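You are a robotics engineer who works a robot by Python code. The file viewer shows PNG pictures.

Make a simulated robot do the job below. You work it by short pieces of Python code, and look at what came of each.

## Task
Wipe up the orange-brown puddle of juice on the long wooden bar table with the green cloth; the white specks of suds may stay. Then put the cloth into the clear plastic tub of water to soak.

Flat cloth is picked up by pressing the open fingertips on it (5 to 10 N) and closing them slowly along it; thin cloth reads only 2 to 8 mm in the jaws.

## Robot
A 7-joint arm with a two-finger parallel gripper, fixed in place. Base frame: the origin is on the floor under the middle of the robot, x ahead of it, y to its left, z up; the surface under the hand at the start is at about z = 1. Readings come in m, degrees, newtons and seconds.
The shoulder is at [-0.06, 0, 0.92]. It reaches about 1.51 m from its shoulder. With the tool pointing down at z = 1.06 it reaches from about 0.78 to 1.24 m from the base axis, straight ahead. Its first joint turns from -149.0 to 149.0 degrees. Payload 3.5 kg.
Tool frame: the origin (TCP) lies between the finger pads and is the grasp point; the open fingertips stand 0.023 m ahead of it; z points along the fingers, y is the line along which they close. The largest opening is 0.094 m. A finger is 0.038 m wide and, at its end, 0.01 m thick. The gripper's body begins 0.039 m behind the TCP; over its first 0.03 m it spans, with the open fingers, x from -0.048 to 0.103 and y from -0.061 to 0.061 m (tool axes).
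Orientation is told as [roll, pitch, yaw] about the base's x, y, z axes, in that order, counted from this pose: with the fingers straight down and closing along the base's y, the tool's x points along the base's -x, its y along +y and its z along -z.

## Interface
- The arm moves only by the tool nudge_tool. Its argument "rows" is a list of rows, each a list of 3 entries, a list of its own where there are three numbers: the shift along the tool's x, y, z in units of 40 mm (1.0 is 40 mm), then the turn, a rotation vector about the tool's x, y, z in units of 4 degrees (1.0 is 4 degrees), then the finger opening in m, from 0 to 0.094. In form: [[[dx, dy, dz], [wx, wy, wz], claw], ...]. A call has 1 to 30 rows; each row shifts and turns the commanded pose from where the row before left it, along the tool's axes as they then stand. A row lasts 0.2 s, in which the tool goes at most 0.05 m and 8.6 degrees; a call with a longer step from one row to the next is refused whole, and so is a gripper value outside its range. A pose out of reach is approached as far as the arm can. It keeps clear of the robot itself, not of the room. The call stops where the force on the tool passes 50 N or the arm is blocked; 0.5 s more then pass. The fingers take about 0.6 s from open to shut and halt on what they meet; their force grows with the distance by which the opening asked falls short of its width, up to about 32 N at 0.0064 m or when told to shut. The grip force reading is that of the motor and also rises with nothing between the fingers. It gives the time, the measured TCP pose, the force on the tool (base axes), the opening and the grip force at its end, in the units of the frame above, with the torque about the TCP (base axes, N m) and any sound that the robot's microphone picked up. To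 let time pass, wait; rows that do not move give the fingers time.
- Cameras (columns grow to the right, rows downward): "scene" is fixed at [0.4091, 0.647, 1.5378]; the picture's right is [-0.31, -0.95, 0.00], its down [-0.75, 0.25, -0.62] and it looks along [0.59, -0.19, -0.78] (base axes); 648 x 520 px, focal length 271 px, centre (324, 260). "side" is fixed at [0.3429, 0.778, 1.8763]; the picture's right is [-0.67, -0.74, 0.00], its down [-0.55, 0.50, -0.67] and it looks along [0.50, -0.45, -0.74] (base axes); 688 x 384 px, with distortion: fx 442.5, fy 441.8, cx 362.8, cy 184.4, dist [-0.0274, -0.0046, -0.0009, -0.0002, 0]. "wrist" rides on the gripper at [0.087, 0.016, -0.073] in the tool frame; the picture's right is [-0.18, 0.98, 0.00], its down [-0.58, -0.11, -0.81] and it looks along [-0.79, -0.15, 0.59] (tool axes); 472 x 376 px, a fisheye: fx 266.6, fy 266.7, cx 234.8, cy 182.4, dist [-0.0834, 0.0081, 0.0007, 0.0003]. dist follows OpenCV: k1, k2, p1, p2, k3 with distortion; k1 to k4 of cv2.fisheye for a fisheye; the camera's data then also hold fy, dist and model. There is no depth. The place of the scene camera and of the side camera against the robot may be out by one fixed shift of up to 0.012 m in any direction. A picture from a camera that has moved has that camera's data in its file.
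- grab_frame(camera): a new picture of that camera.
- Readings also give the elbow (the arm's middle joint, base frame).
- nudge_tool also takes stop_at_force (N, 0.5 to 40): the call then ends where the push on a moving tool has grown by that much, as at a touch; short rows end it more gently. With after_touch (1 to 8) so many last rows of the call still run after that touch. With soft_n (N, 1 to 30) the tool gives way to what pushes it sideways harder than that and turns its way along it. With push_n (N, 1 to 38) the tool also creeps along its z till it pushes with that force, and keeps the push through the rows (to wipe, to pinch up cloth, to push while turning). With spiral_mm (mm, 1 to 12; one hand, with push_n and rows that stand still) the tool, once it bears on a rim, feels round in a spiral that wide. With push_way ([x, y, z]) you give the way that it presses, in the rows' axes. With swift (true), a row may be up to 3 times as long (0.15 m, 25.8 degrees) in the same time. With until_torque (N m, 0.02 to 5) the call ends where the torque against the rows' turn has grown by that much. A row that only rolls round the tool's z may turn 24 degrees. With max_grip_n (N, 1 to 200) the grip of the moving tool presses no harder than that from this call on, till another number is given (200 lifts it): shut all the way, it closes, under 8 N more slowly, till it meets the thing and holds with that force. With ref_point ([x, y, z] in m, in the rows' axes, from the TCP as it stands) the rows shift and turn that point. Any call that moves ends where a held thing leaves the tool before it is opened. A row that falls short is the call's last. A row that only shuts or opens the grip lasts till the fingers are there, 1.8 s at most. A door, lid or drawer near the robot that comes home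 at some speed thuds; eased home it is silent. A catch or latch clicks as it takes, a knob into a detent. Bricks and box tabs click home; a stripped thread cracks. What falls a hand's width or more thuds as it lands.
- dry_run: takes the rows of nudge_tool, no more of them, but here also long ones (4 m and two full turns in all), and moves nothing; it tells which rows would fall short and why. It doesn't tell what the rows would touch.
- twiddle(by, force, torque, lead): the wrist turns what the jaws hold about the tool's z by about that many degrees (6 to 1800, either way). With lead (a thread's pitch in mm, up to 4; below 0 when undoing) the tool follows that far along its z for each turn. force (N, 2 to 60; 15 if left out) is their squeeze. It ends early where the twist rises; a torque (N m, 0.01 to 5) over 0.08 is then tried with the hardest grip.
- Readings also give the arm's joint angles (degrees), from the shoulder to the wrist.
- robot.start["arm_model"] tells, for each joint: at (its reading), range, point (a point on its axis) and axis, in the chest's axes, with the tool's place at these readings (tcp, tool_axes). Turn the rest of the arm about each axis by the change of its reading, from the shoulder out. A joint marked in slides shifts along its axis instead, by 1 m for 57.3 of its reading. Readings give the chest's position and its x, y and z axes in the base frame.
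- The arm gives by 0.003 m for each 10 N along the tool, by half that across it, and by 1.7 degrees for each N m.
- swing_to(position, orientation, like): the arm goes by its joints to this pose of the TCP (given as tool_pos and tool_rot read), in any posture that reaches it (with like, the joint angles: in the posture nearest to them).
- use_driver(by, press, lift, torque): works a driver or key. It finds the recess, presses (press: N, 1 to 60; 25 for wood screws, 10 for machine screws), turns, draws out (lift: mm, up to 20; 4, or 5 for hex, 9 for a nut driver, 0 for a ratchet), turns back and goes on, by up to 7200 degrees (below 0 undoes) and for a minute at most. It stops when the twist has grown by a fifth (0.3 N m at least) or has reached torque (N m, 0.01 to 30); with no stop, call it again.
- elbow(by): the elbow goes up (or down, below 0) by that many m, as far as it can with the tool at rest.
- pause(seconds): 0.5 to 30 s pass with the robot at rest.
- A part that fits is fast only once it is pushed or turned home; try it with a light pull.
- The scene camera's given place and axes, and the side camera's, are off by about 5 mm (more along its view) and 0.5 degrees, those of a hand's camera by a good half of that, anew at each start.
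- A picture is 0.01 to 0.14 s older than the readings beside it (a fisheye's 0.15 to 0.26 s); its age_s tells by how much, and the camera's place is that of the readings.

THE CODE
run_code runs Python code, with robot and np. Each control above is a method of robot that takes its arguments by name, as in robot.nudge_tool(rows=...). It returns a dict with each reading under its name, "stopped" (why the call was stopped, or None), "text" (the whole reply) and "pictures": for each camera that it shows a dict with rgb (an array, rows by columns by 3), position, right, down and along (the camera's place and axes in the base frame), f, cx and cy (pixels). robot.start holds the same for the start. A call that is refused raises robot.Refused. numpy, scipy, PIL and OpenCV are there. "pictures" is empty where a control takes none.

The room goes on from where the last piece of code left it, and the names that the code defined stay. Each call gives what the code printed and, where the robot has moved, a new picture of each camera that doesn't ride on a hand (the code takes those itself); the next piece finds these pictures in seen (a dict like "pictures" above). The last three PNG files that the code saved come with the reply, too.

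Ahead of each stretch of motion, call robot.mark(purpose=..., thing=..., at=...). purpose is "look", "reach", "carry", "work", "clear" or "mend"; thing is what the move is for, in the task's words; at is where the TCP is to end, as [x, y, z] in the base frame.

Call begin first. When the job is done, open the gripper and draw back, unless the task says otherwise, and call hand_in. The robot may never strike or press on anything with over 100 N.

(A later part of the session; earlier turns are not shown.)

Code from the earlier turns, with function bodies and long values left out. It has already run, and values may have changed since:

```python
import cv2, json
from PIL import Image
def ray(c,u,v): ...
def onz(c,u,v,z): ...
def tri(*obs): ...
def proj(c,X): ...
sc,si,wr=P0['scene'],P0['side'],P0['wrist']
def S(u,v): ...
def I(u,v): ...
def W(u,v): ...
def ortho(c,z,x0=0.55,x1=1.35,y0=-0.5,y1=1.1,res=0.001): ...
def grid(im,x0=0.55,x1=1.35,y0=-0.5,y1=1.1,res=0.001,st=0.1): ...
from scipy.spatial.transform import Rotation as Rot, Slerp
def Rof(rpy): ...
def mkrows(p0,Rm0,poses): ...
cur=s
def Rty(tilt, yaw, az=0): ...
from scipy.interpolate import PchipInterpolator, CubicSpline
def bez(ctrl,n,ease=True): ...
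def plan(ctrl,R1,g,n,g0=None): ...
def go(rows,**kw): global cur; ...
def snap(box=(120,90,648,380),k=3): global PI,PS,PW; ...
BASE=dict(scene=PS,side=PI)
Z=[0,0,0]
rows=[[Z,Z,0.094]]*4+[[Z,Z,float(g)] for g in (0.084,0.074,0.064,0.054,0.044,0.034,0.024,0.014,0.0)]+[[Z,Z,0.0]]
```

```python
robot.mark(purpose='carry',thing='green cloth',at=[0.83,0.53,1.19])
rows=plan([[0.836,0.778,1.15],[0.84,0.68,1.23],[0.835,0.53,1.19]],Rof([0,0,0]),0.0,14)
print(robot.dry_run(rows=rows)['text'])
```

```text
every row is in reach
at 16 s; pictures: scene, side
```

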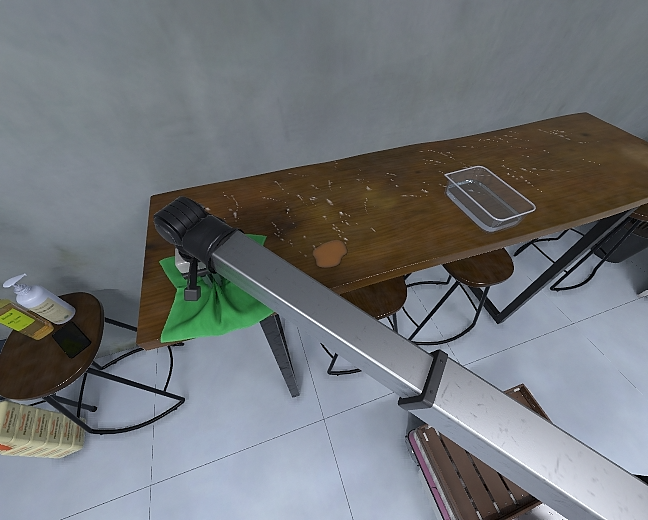

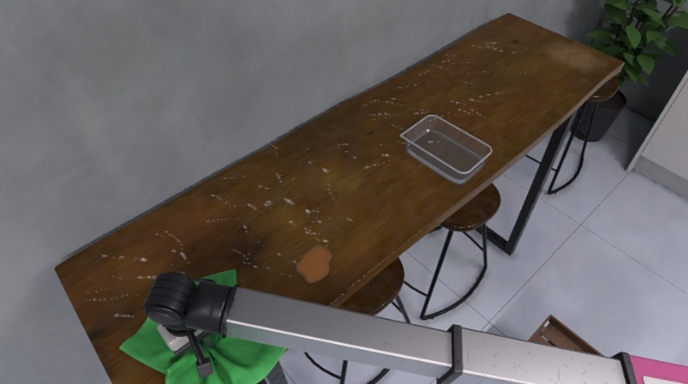

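```python
go(rows)
snap((200,100,480,350),4)
Image.fromarray(PI['rgb']).crop((160,110,440,370)).resize((1120,1040),Image.LANCZOS).save('si.png')
```

```text
clock: 18.7
tool_pos: [0.8359, 0.529, 1.1867]
tool_rot: [0.2, 0.3, 0.1]
force: [-0.2, 0.5, -0.9]
torque: [-0.03, 0.02, 0.04]
finger_gap: 0.0081
finger_force: 12.0
joint angles: [-30.4, 112.9, 15.4, 18.4, 0.3, -113.1, 30.5]
joints allow a turn about the tool's z of: [140.0, -10.0] 
stopped: None
at 19 s; pictures: scene, side, w.png, sc.png, si.png
```

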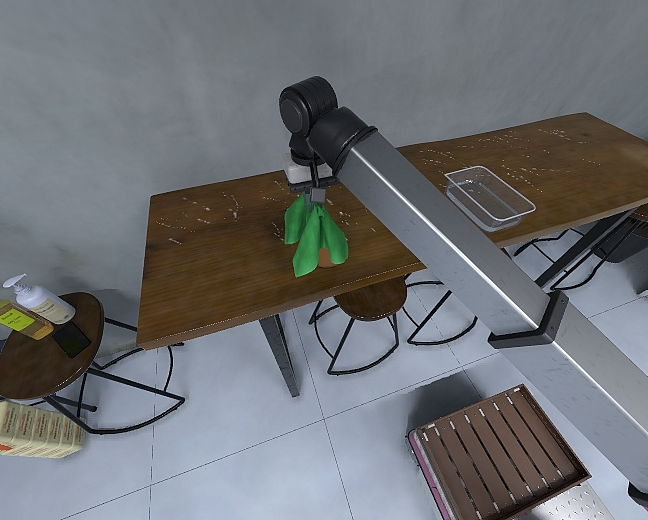

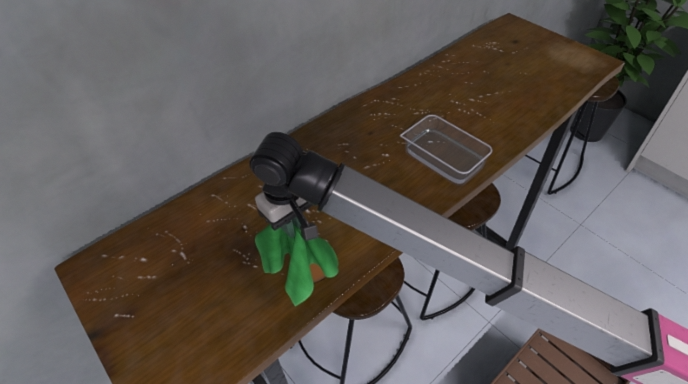

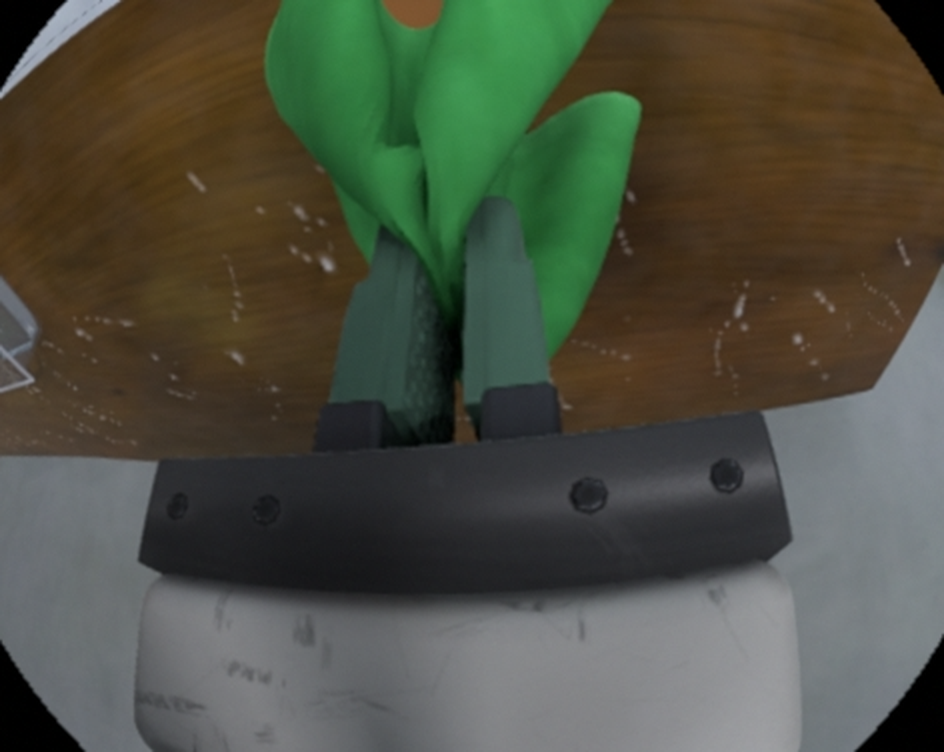

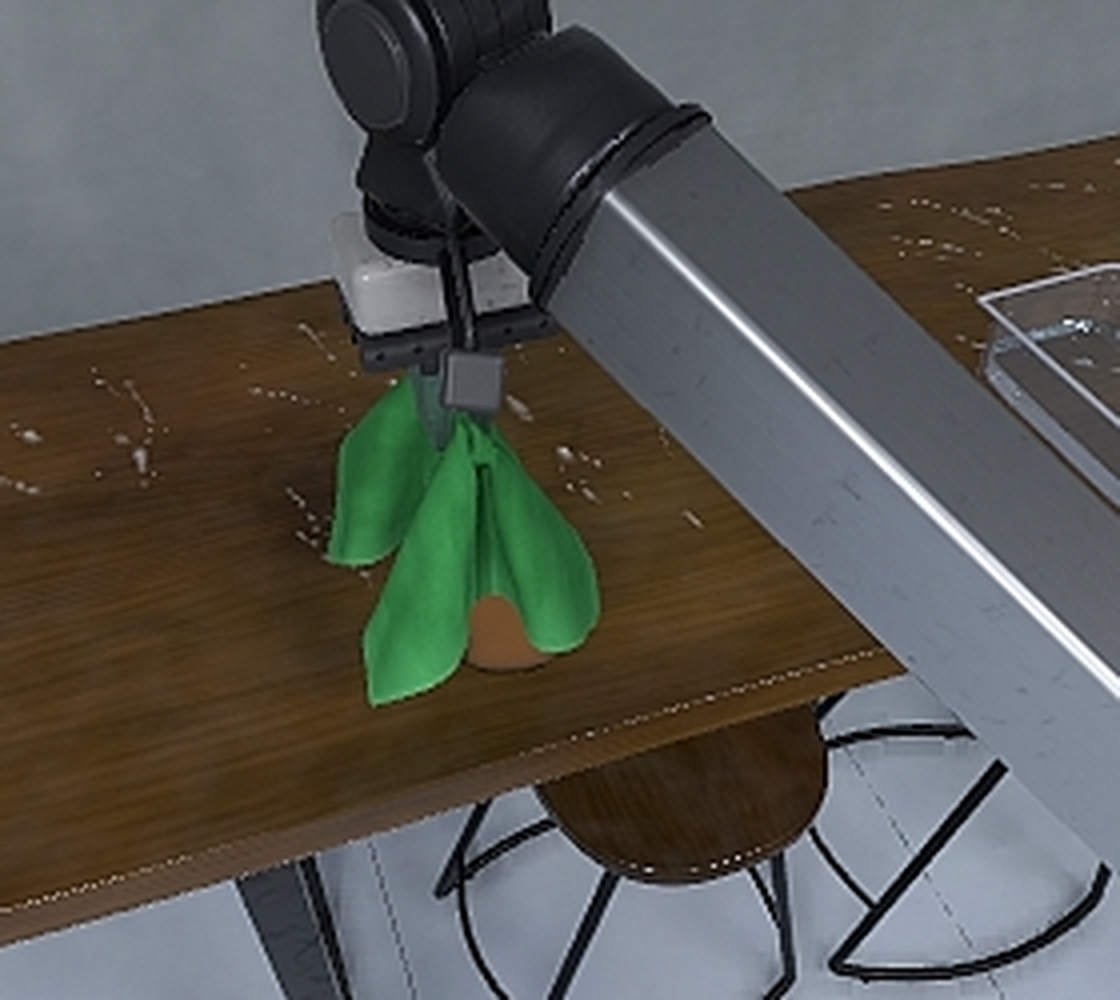

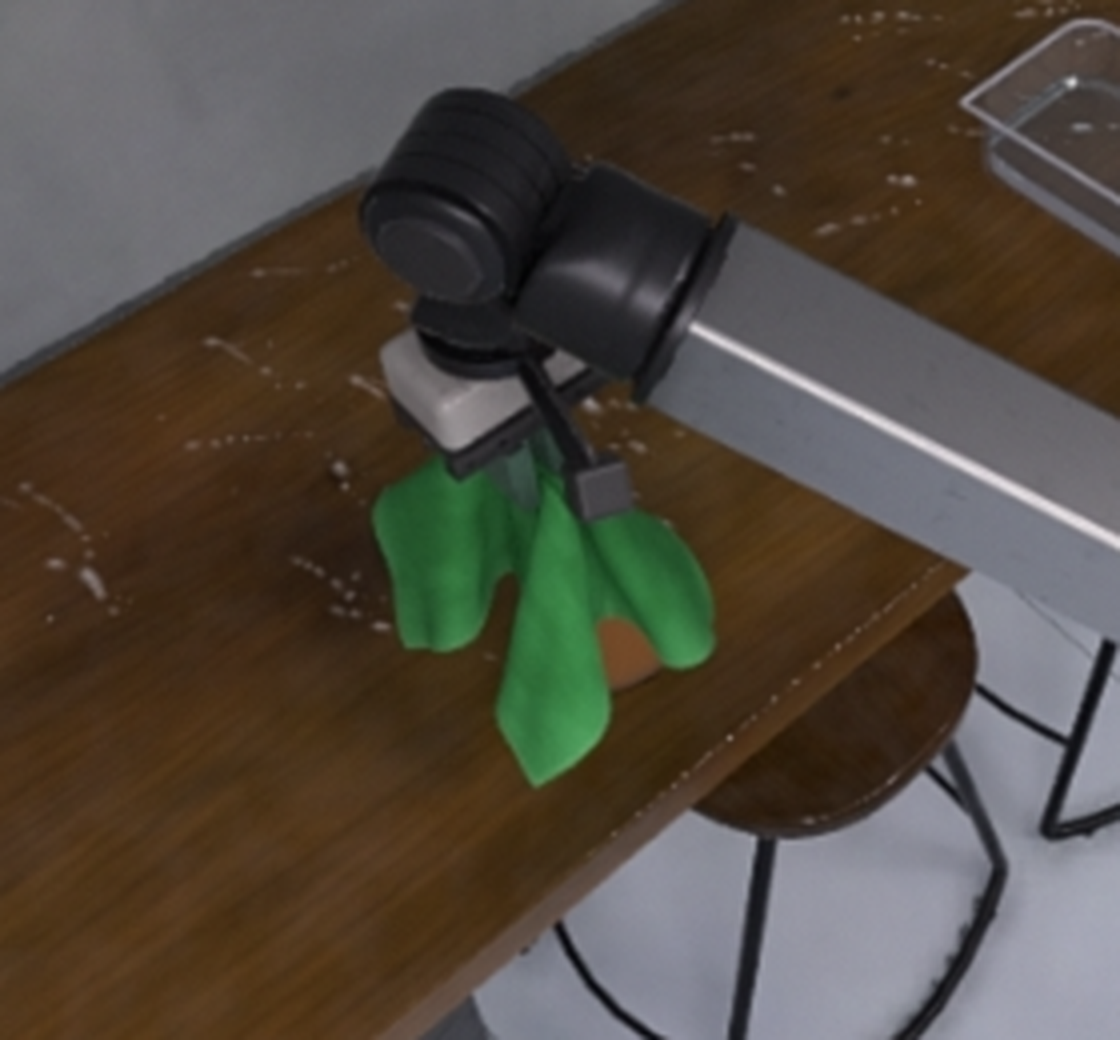

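```python
def S2(u,v,b=(200,100),k=4): return (PS,b[0]+(u+.5)/k-.5,b[1]+(v+.5)/k-.5)
def I2(u,v,b=(160,110),k=4): return (PI,b[0]+(u+.5)/k-.5,b[1]+(v+.5)/k-.5)
print(tri(S2(372,705),I2(537,786)),tri(S2(329,560),I2(405,646)),tri(S2(560,652),I2(685,667)))
robot.mark(purpose='carry',thing='green cloth',at=[0.83,0.545,1.028])
go(plan([[0.83,0.545,1.055]],Rof([0,0,0]),0.0,8))
go([[[0,0,0.1],[0,0,0],0.0]]*4+[[[0,0,0.06],[0,0,0],0.0]]*7,stop_at_force=4)
snap((200,100,480,350),4)
Image.fromarray(PI['rgb']).crop((160,110,440,370)).resize((1120,1040),Image.LANCZOS).save('si.png')
```

```text
(array([0.7255, 0.6096, 1.0895]), [0.0011, 0.0011]) (array([0.8463, 0.6079, 1.0701]), [0.0027, 0.0027]) (array([0.7323, 0.5091, 1.0818]), [0.0043, 0.0043])
clock: 21.3
tool_pos: [0.8301, 0.5482, 1.0542]
tool_rot: [0.0, -0.1, -0.3]
force: [0.7, 0.5, 0.4]
torque: [0.03, 0.01, 0.0]
finger_gap: 0.0081
finger_force: 11.9
joint angles: [-31.5, 106.4, 14.3, 17.1, 0.0, -106.4, 31.7]
joints allow a turn about the tool's z of: [140.0, -200.0] 
stopped: None
clock: 23.8
tool_pos: [0.8304, 0.5462, 1.0311]
tool_rot: [0.0, -0.1, -0.3]
force: [0.8, 0.2, 2.4]
torque: [-0.01, -0.05, 0.06]
finger_gap: 0.0081
finger_force: 12.7
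joint angles: [-31.5, 105.3, 14.1, 16.9, 0.0, -105.2, 31.6]
joints allow a turn about the tool's z of: [140.0, -200.0]
stopped in row 9: the force on the tool changed by as much as was asked; the commanded pose now lies on the row's line, as far along as the tool got 
stopped: stopped in row 9: the force on the tool changed by as much as was asked; the commanded pose now lies on the row's line, as far along as the tool got
at 24 s; pictures: scene, side, w.png, sc.png, si.png
```

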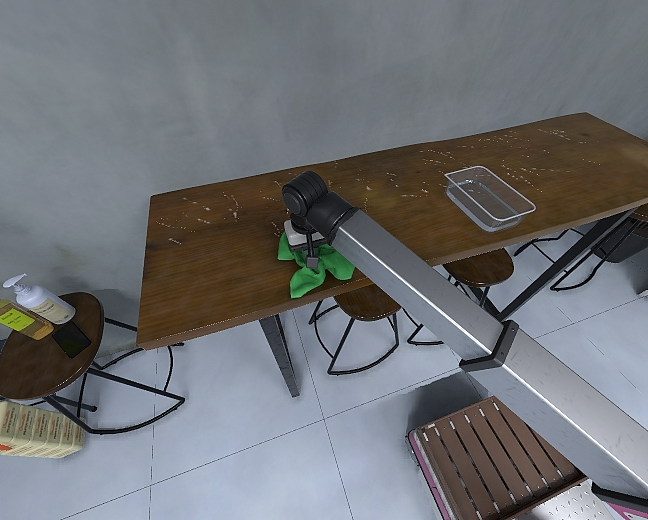

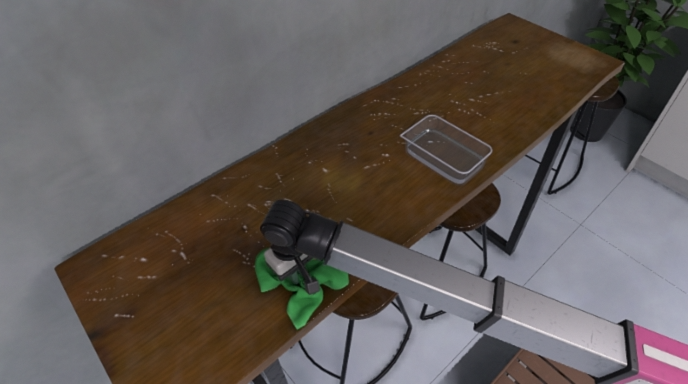

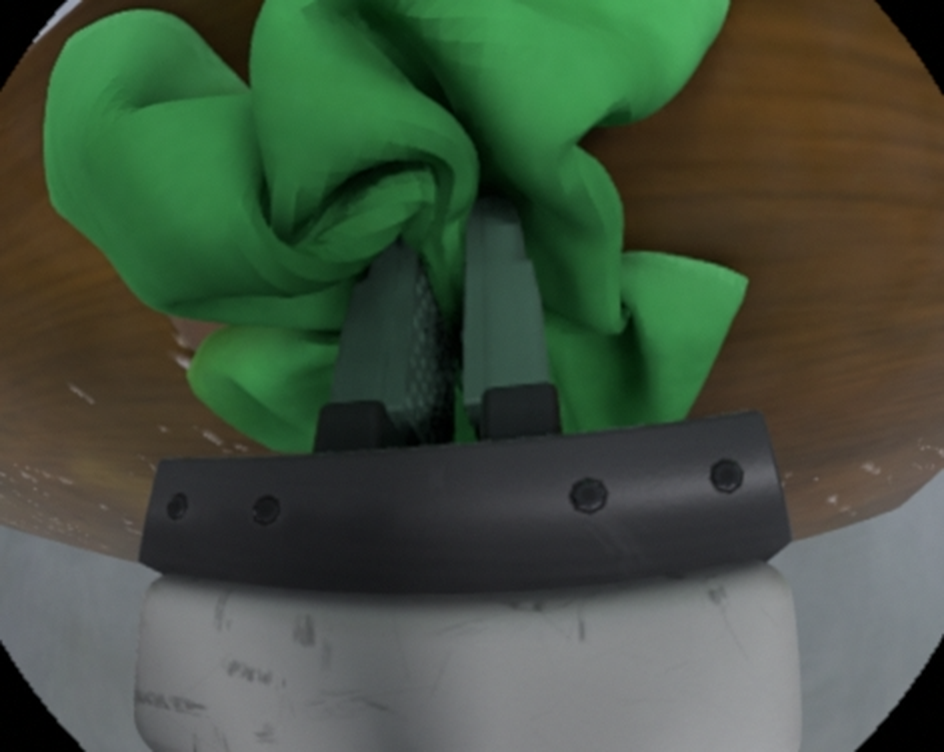

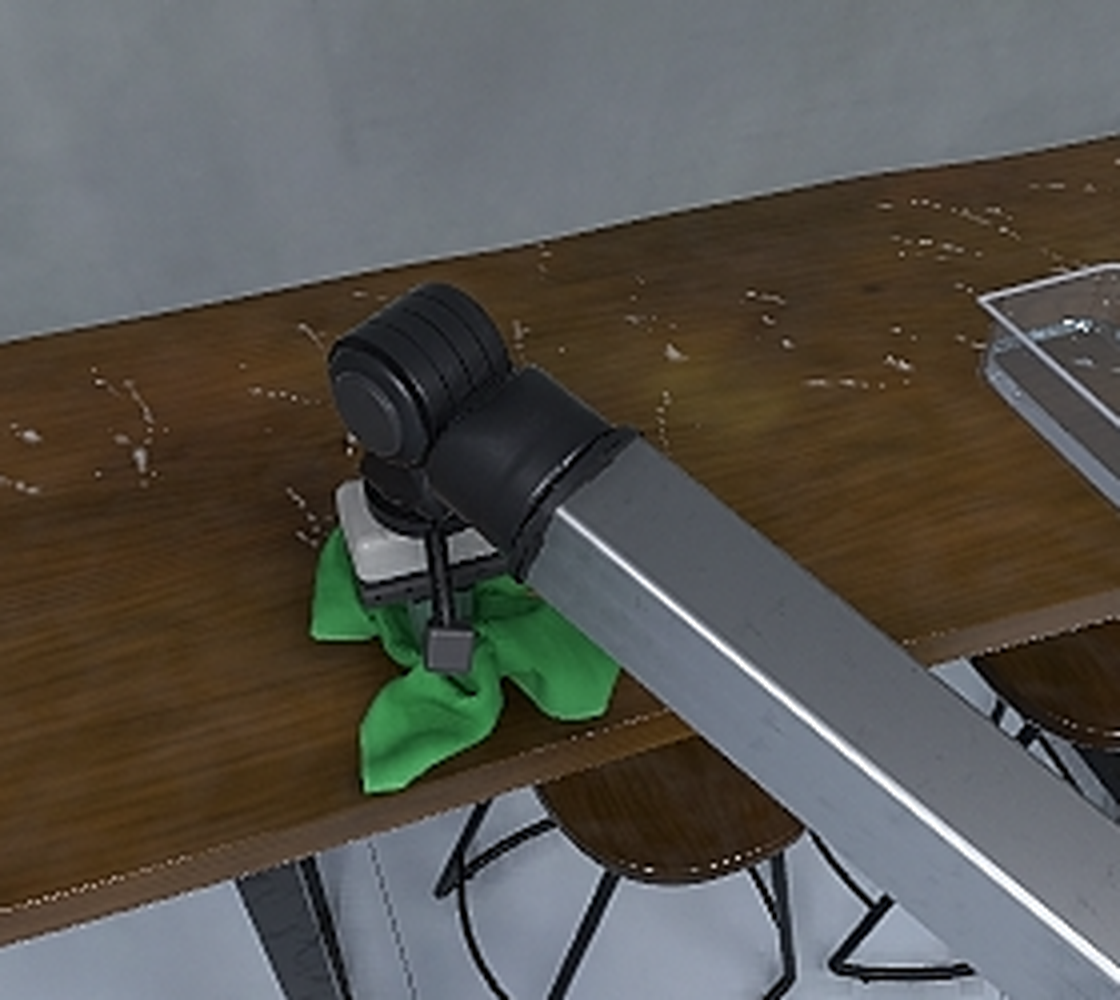

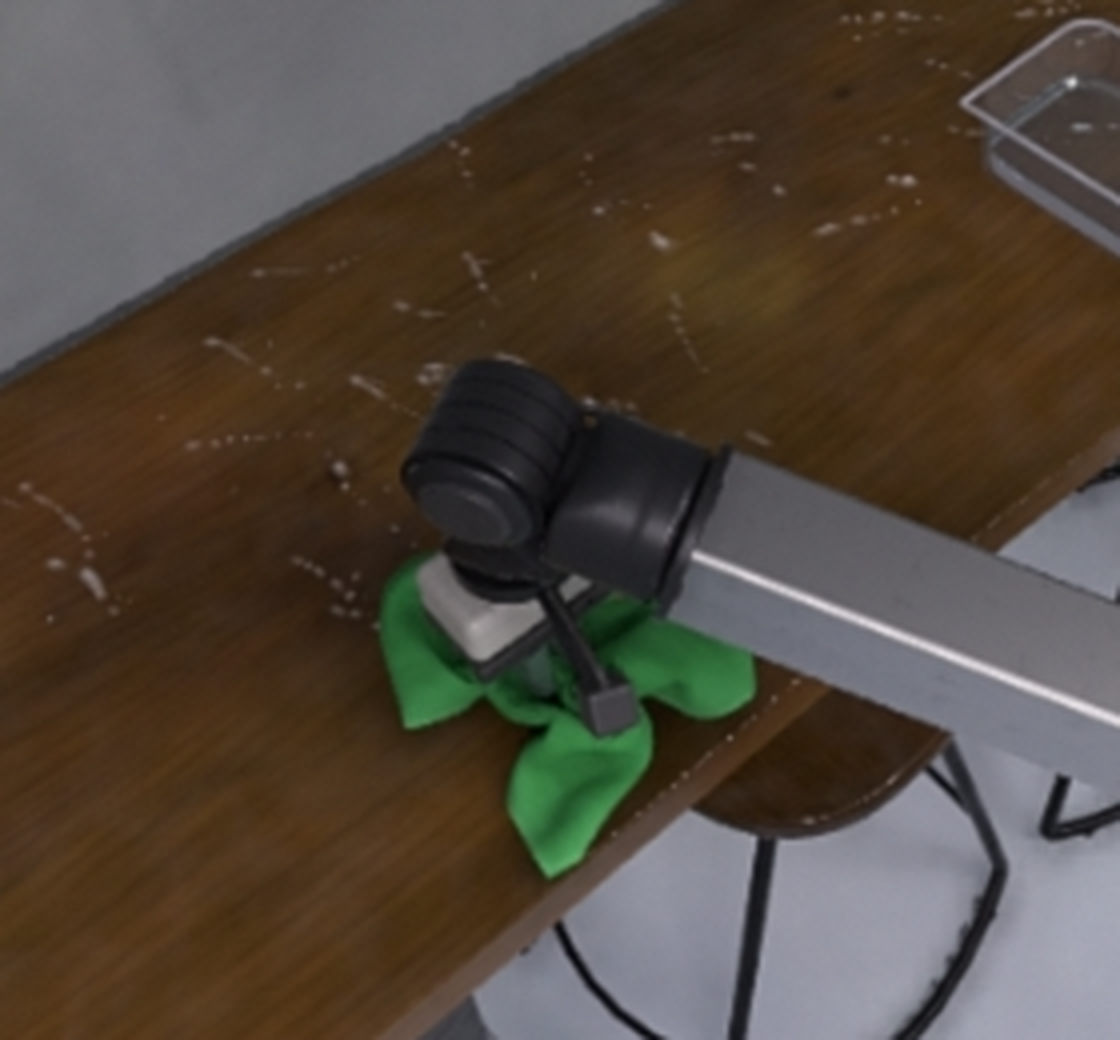

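```python
c=np.array([0.827,0.49]); p0=np.array(cur['tool_pos']); Rc=Rof(cur['tool_rot'])
th=np.linspace(0,4*np.pi,600)
th0=np.arctan2(p0[0]-c[0],p0[1]-c[1])
rr=PchipInterpolator([0,0.5*np.pi,2*np.pi,3*np.pi,4*np.pi],[np.linalg.norm(p0[:2]-c),0.045,0.036,0.023,0.017])(th)
C=np.stack([c[0]+rr*np.sin(th+th0),c[1]+rr*np.cos(th+th0)],1)
L=np.r_[0,np.cumsum(np.linalg.norm(np.diff(C,axis=0),axis=1))]
v=np.r_[0.25,0.6,np.ones(26),0.7,0.4];u=np.cumsum(v)/v.sum()*L[-1]
pts=np.stack([np.interp(u,L,C[:,0]),np.interp(u,L,C[:,1]),np.full(30,p0[2])],1)
rows=mkrows(p0,Rc,[(q,Rc,0.0) for q in pts])
t=robot.dry_run(rows=rows)['text'];print(L[-1],t)
if 'every row' in t:
    robot.mark(purpose='work',thing='puddle of juice',at=[float(a) for a in pts[-1]])
    go(rows,push_n=6)
    snap((200,100,480,350),4)
    Image.fromarray(PI['rgb']).crop((160,110,440,370)).resize((1120,1040),Image.LANCZOS).save('si.png')
```

```text
0.4243833820506401 every row is in reach
clock: 30.1
tool_pos: [0.8264, 0.5072, 1.0286]
tool_rot: [0.0, 0.0, -0.3]
force: [-1.6, -1.2, 5.5]
torque: [-0.02, -0.01, 0.02]
finger_gap: 0.0081
finger_force: 12.2
joint angles: [-29.7, 105.4, 13.6, 16.1, 0.0, -105.4, 29.8]
joints allow a turn about the tool's z of: [140.0, -200.0] 
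stopped: None
at 30 s; pictures: scene, side, w.png, sc.png, si.png
```

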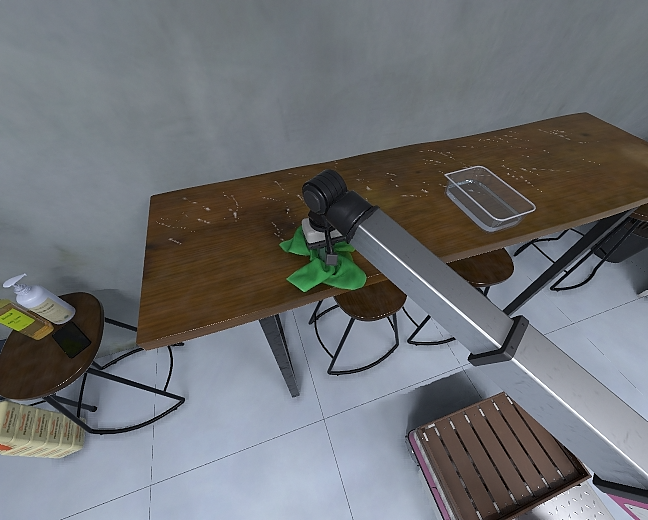

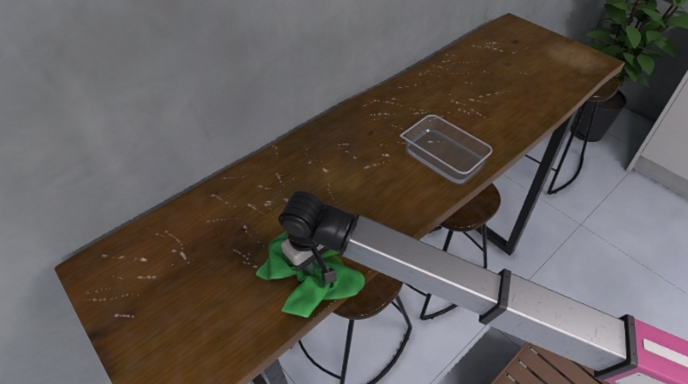

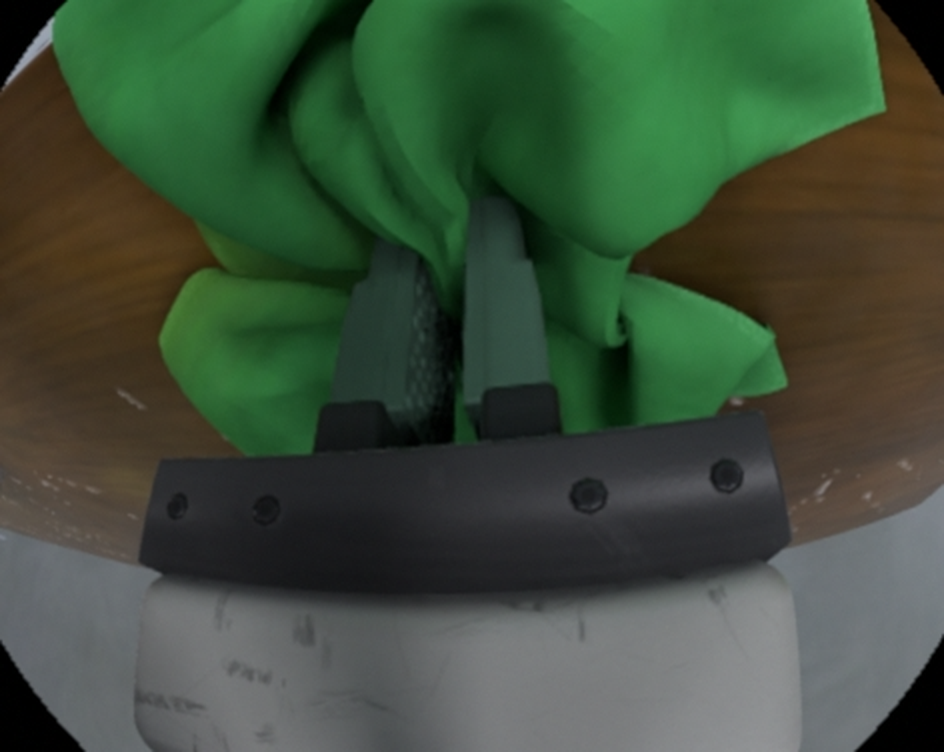

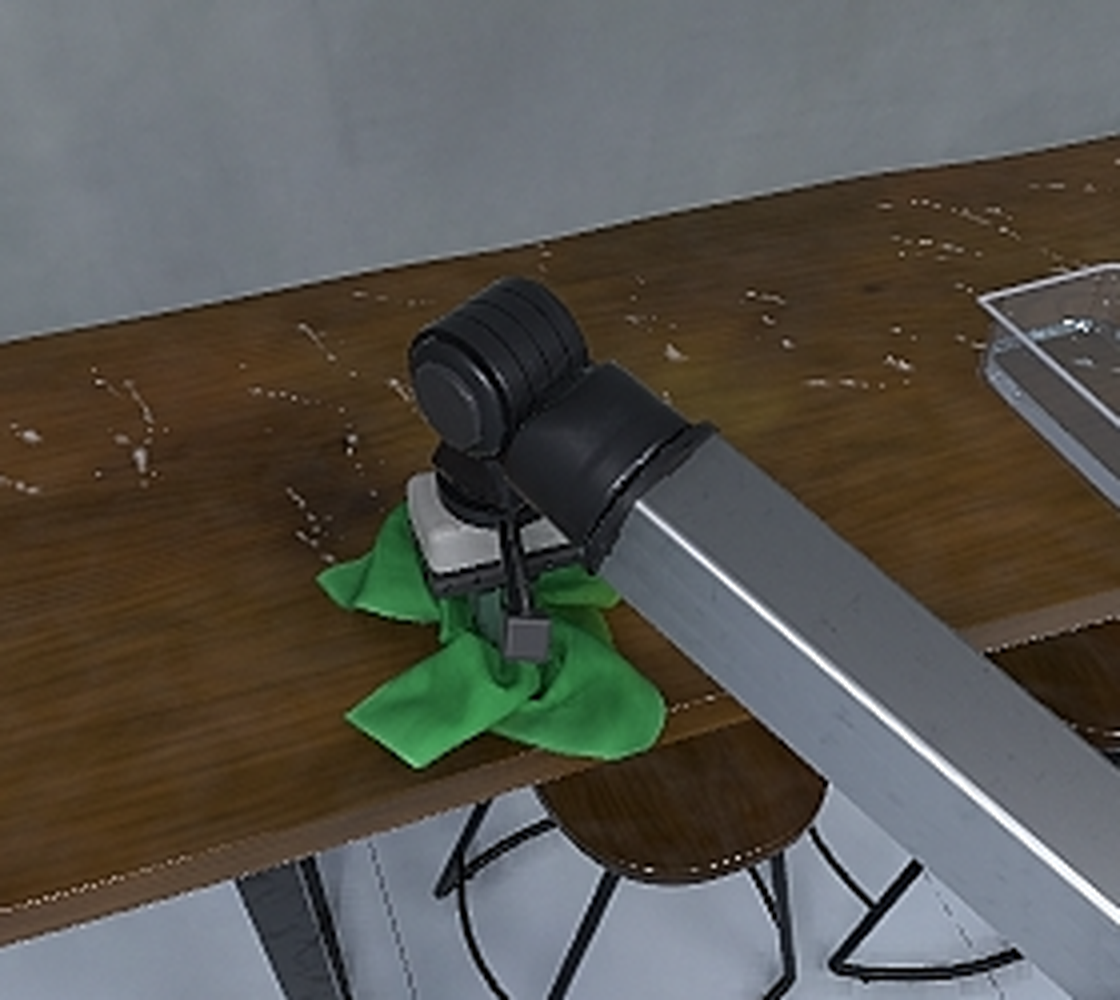

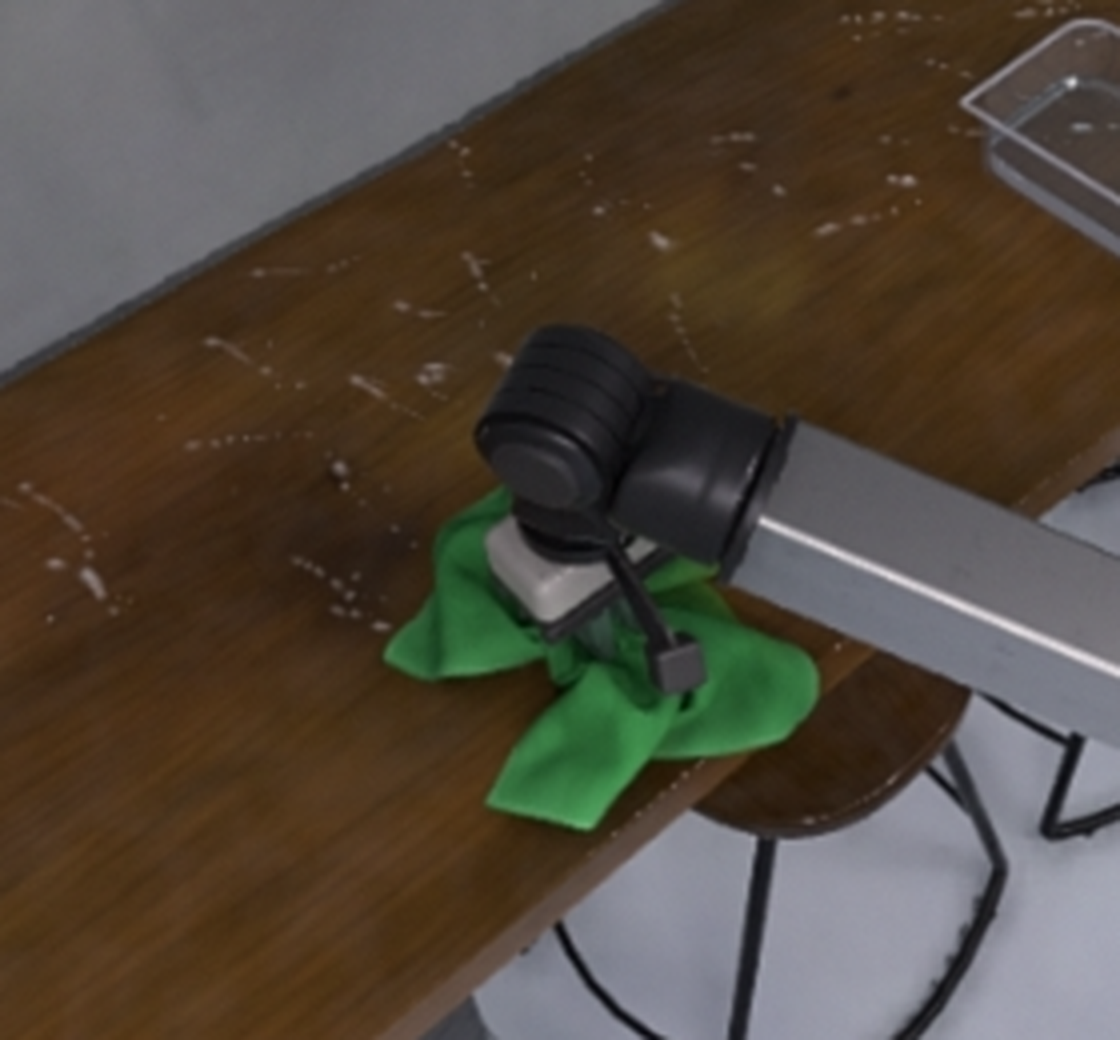

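```python
p0=np.array(cur['tool_pos']); Rc=Rof(cur['tool_rot'])
robot.mark(purpose='work',thing='puddle of juice',at=[0.83,0.425,1.028])
go(plan([[0.83,0.425,p0[2]]],Rc,0.0,8),push_n=6)
rows=plan([[0.832,0.42,1.16],[0.85,0.28,1.27]],Rty(16,0),0.0,11)
t=robot.dry_run(rows=rows)['text'];print(t)
if 'every row' in t and cur['stopped'] is None:
    robot.mark(purpose='carry',thing='green cloth',at=[0.85,0.28,1.27])
    go(rows)
snap((250,80,560,330),4)
Image.fromarray(PI['rgb']).crop((240,60,520,320)).resize((1120,1040),Image.LANCZOS).save('si.png')
```

```text
clock: 32.4
tool_pos: [0.8316, 0.4273, 1.0286]
tool_rot: [0.2, -0.2, -0.2]
force: [0.3, 2.4, 4.5]
torque: [0.05, -0.06, 0.01]
finger_gap: 0.0081
finger_force: 12.2
joint angles: [-25.4, 105.9, 12.7, 15.2, 0.2, -105.7, 25.7]
joints allow a turn about the tool's z of: [140.0, -190.0] 
stopped: None
every row is in reach
clock: 35.7
tool_pos: [0.8489, 0.2789, 1.2685]
tool_rot: [-0.2, -15.8, 0.1]
force: [0.1, 0.5, -0.3]
torque: [0.01, 0.04, -0.01]
finger_gap: 0.0081
finger_force: 12.4
joint angles: [-17.9, 119.6, 13.3, 15.6, -5.1, -104.5, 15.9]
joints allow a turn about the tool's z of: [150.0, -180.0] 
stopped: None
at 36 s; pictures: scene, side, w.png, sc.png, si.png
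```

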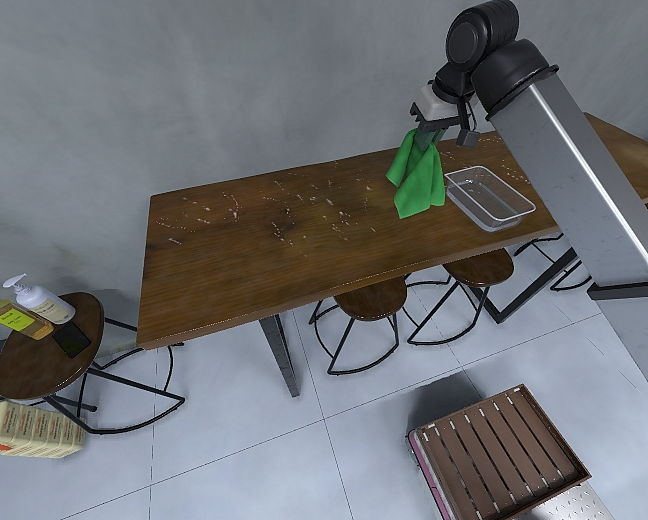

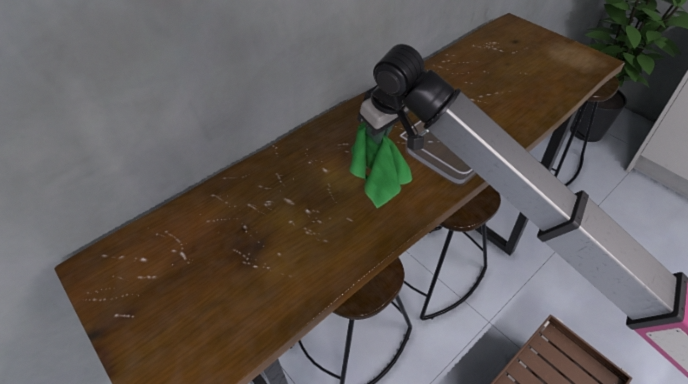

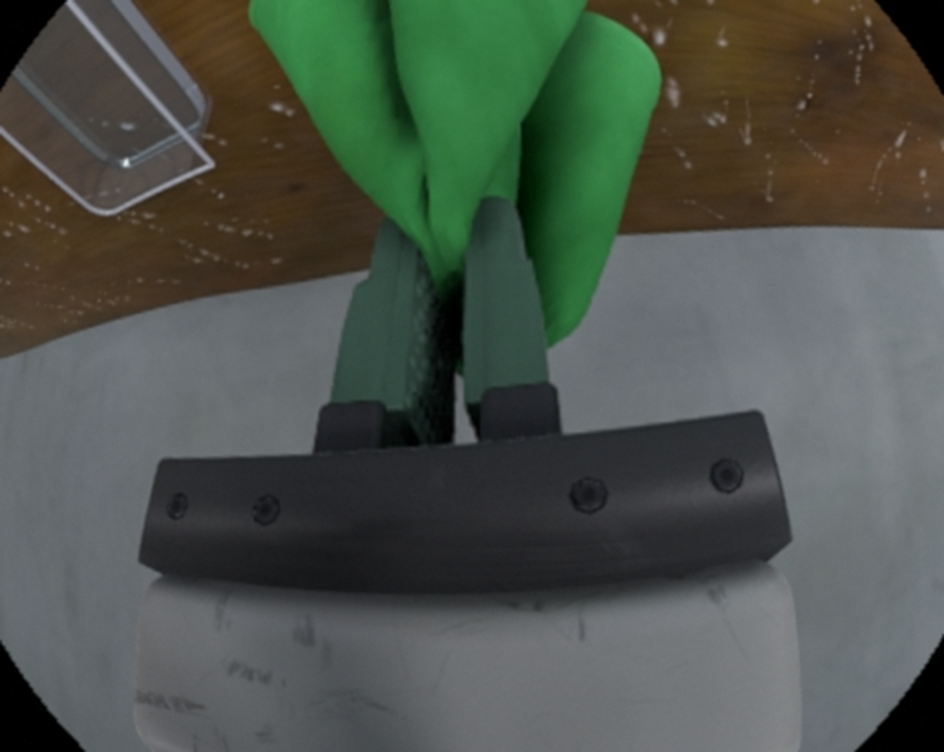

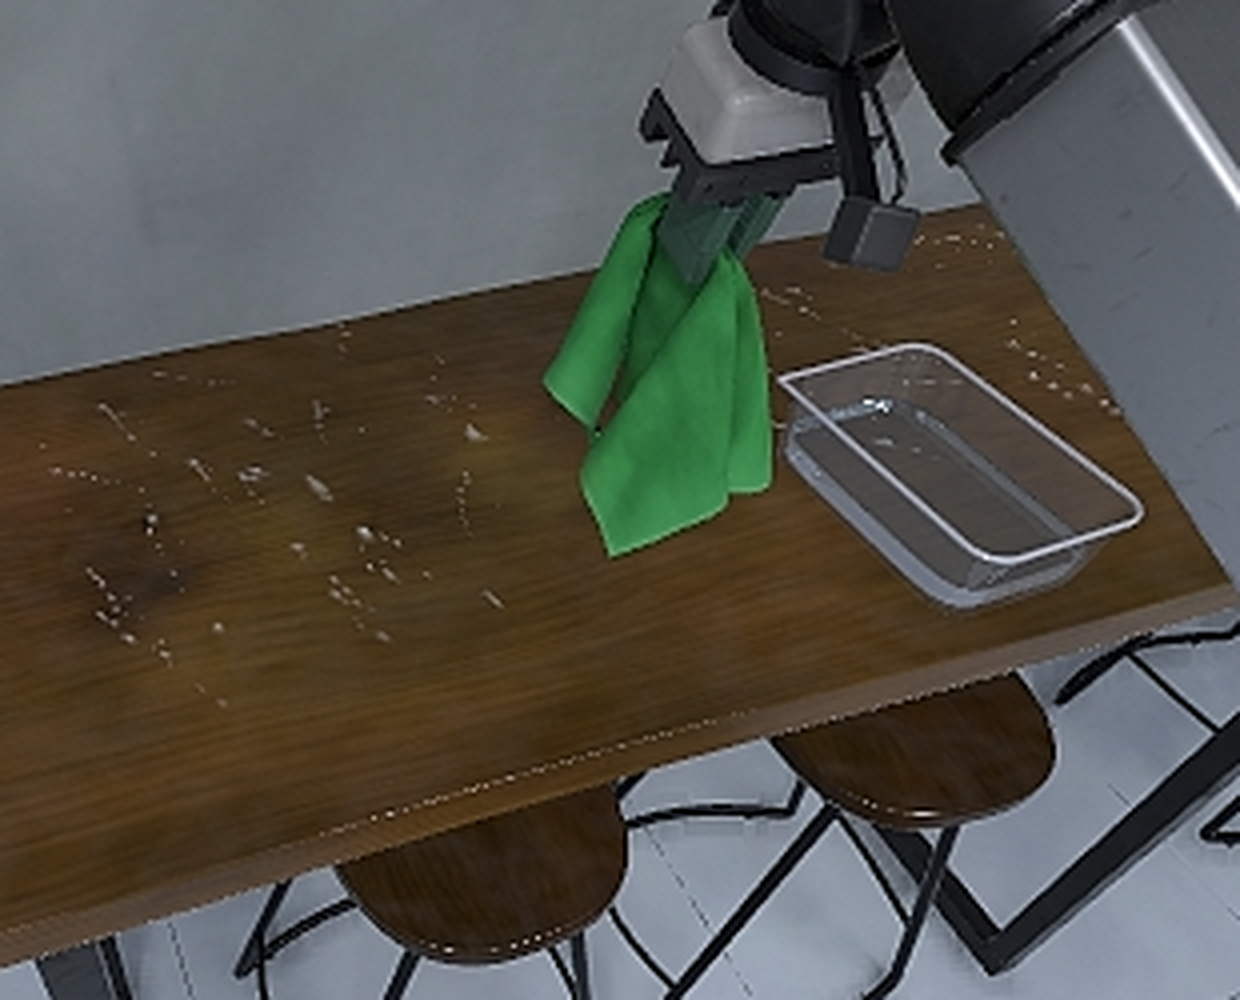

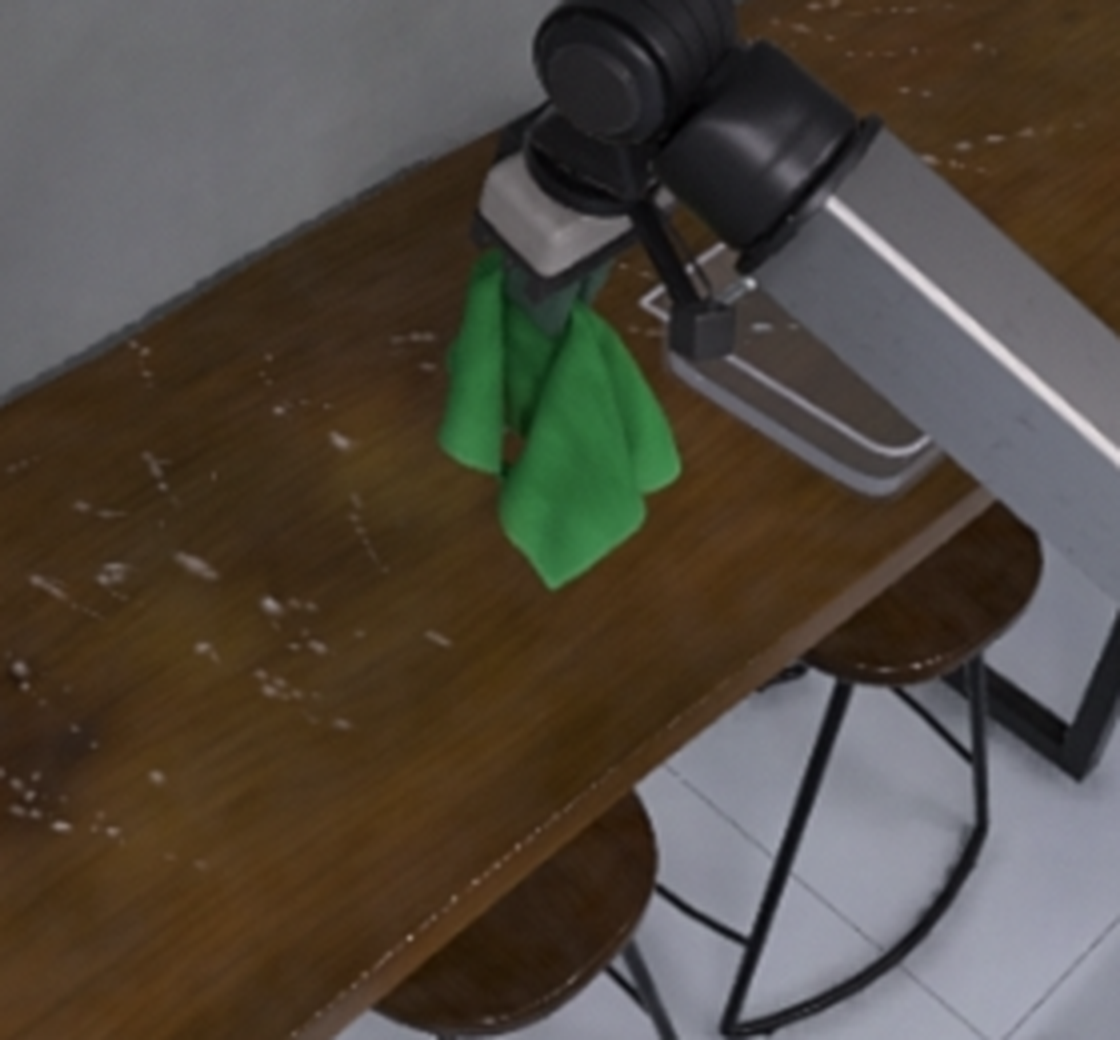

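```python
def avg(cam,n=5):
    ps=[robot.grab_frame(camera=cam)['pictures'][cam] for _ in range(n)]
    q=dict(ps[-1]);q['rgb']=np.mean([a['rgb'].astype(np.float32) for a in ps],0);return q
kw=dict(x0=0.69,x1=0.99,y0=0.30,y1=0.66,res=0.0007)
rowsim=[]
for cam in ('scene','side'):
    a=ortho(BASE[cam],1.0,**kw).astype(np.float32);b=ortho(avg(cam),1.0,**kw)
    g=np.median(a.reshape(-1,3)/np.maximum(b.reshape(-1,3),1),0)
    d=cv2.GaussianBlur(b*g-a,(0,0),2)
    rowsim.append(np.hstack([np.clip(a*1.8,0,255),np.clip(b*g*1.8,0,255),np.clip(128+6*d,0,255)]))
Image.fromarray(np.vstack(rowsim).astype(np.uint8)).save('o1.png')
S3=lambda u,v:S2(u,v,(250,80)); I3=lambda u,v:I2(u,v,(240,60)); W3=lambda u,v:(PW,(u+.5)/2-.5,(v+.5)/2-.5)
for n,a,b in [('nearL corner',(612,556),(553,589)),('nearL side',(581,478),(500,510)),('nearL right',(727,506),(644,522)),('nearR',(769,487),(680,472)),('farL',(544,383),(440,443)),('farL2',(594,430),(499,472))]:
    print(n,tri(S3(*a),I3(*b)))
print('farL w',tri(S3(544,383),I3(440,443),W3(655,60)))
print('nearR w',tri(S3(769,487),I3(680,472),W3(252,15)))
print('tub corner',tri(S3(781,379),I3(643,303),W3(213,165)),tri(S3(925,346),W3(100,213),I(866,231)))
kw=dict(x0=0.68,x1=1.04,y0=-0.14,y1=0.18,res=0.0006)
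Image.fromarray(np.hstack([grid(ortho(c_,1.07,**kw),st=0.05,**kw) for c_ in (PS,si,PW)])).save('o2.png')
```

```text
nearL corner (array([0.7766, 0.3409, 1.1223]), [0.0009, 0.0009])
nearL side (array([0.835 , 0.3292, 1.1292]), [0.0026, 0.0026])
nearL right (array([0.7525, 0.2983, 1.166 ]), [0.0009, 0.0009])
nearR (array([0.7808, 0.2417, 1.1414]), [0.0034, 0.0034])
farL (array([0.8558, 0.354 , 1.1852]), [0.0024, 0.0024])
farL2 (array([0.8322, 0.3316, 1.1652]), [0.0019, 0.0019])
farL w (array([0.8604, 0.3479, 1.1752]), [0.006, 0.0026, 0.0073])
nearR w (array([0.8395, 0.1778, 1.0704]), [0.007, 0.0159, 0.0091])
tub corner (array([0.95  , 0.092 , 1.0702]), [0.0035, 0.0026, 0.0012]) (array([ 0.9466, -0.0317,  1.0741]), [0.0055, 0.0002, 0.0053])
at 40 s; pictures: o1.png, o2.png
```

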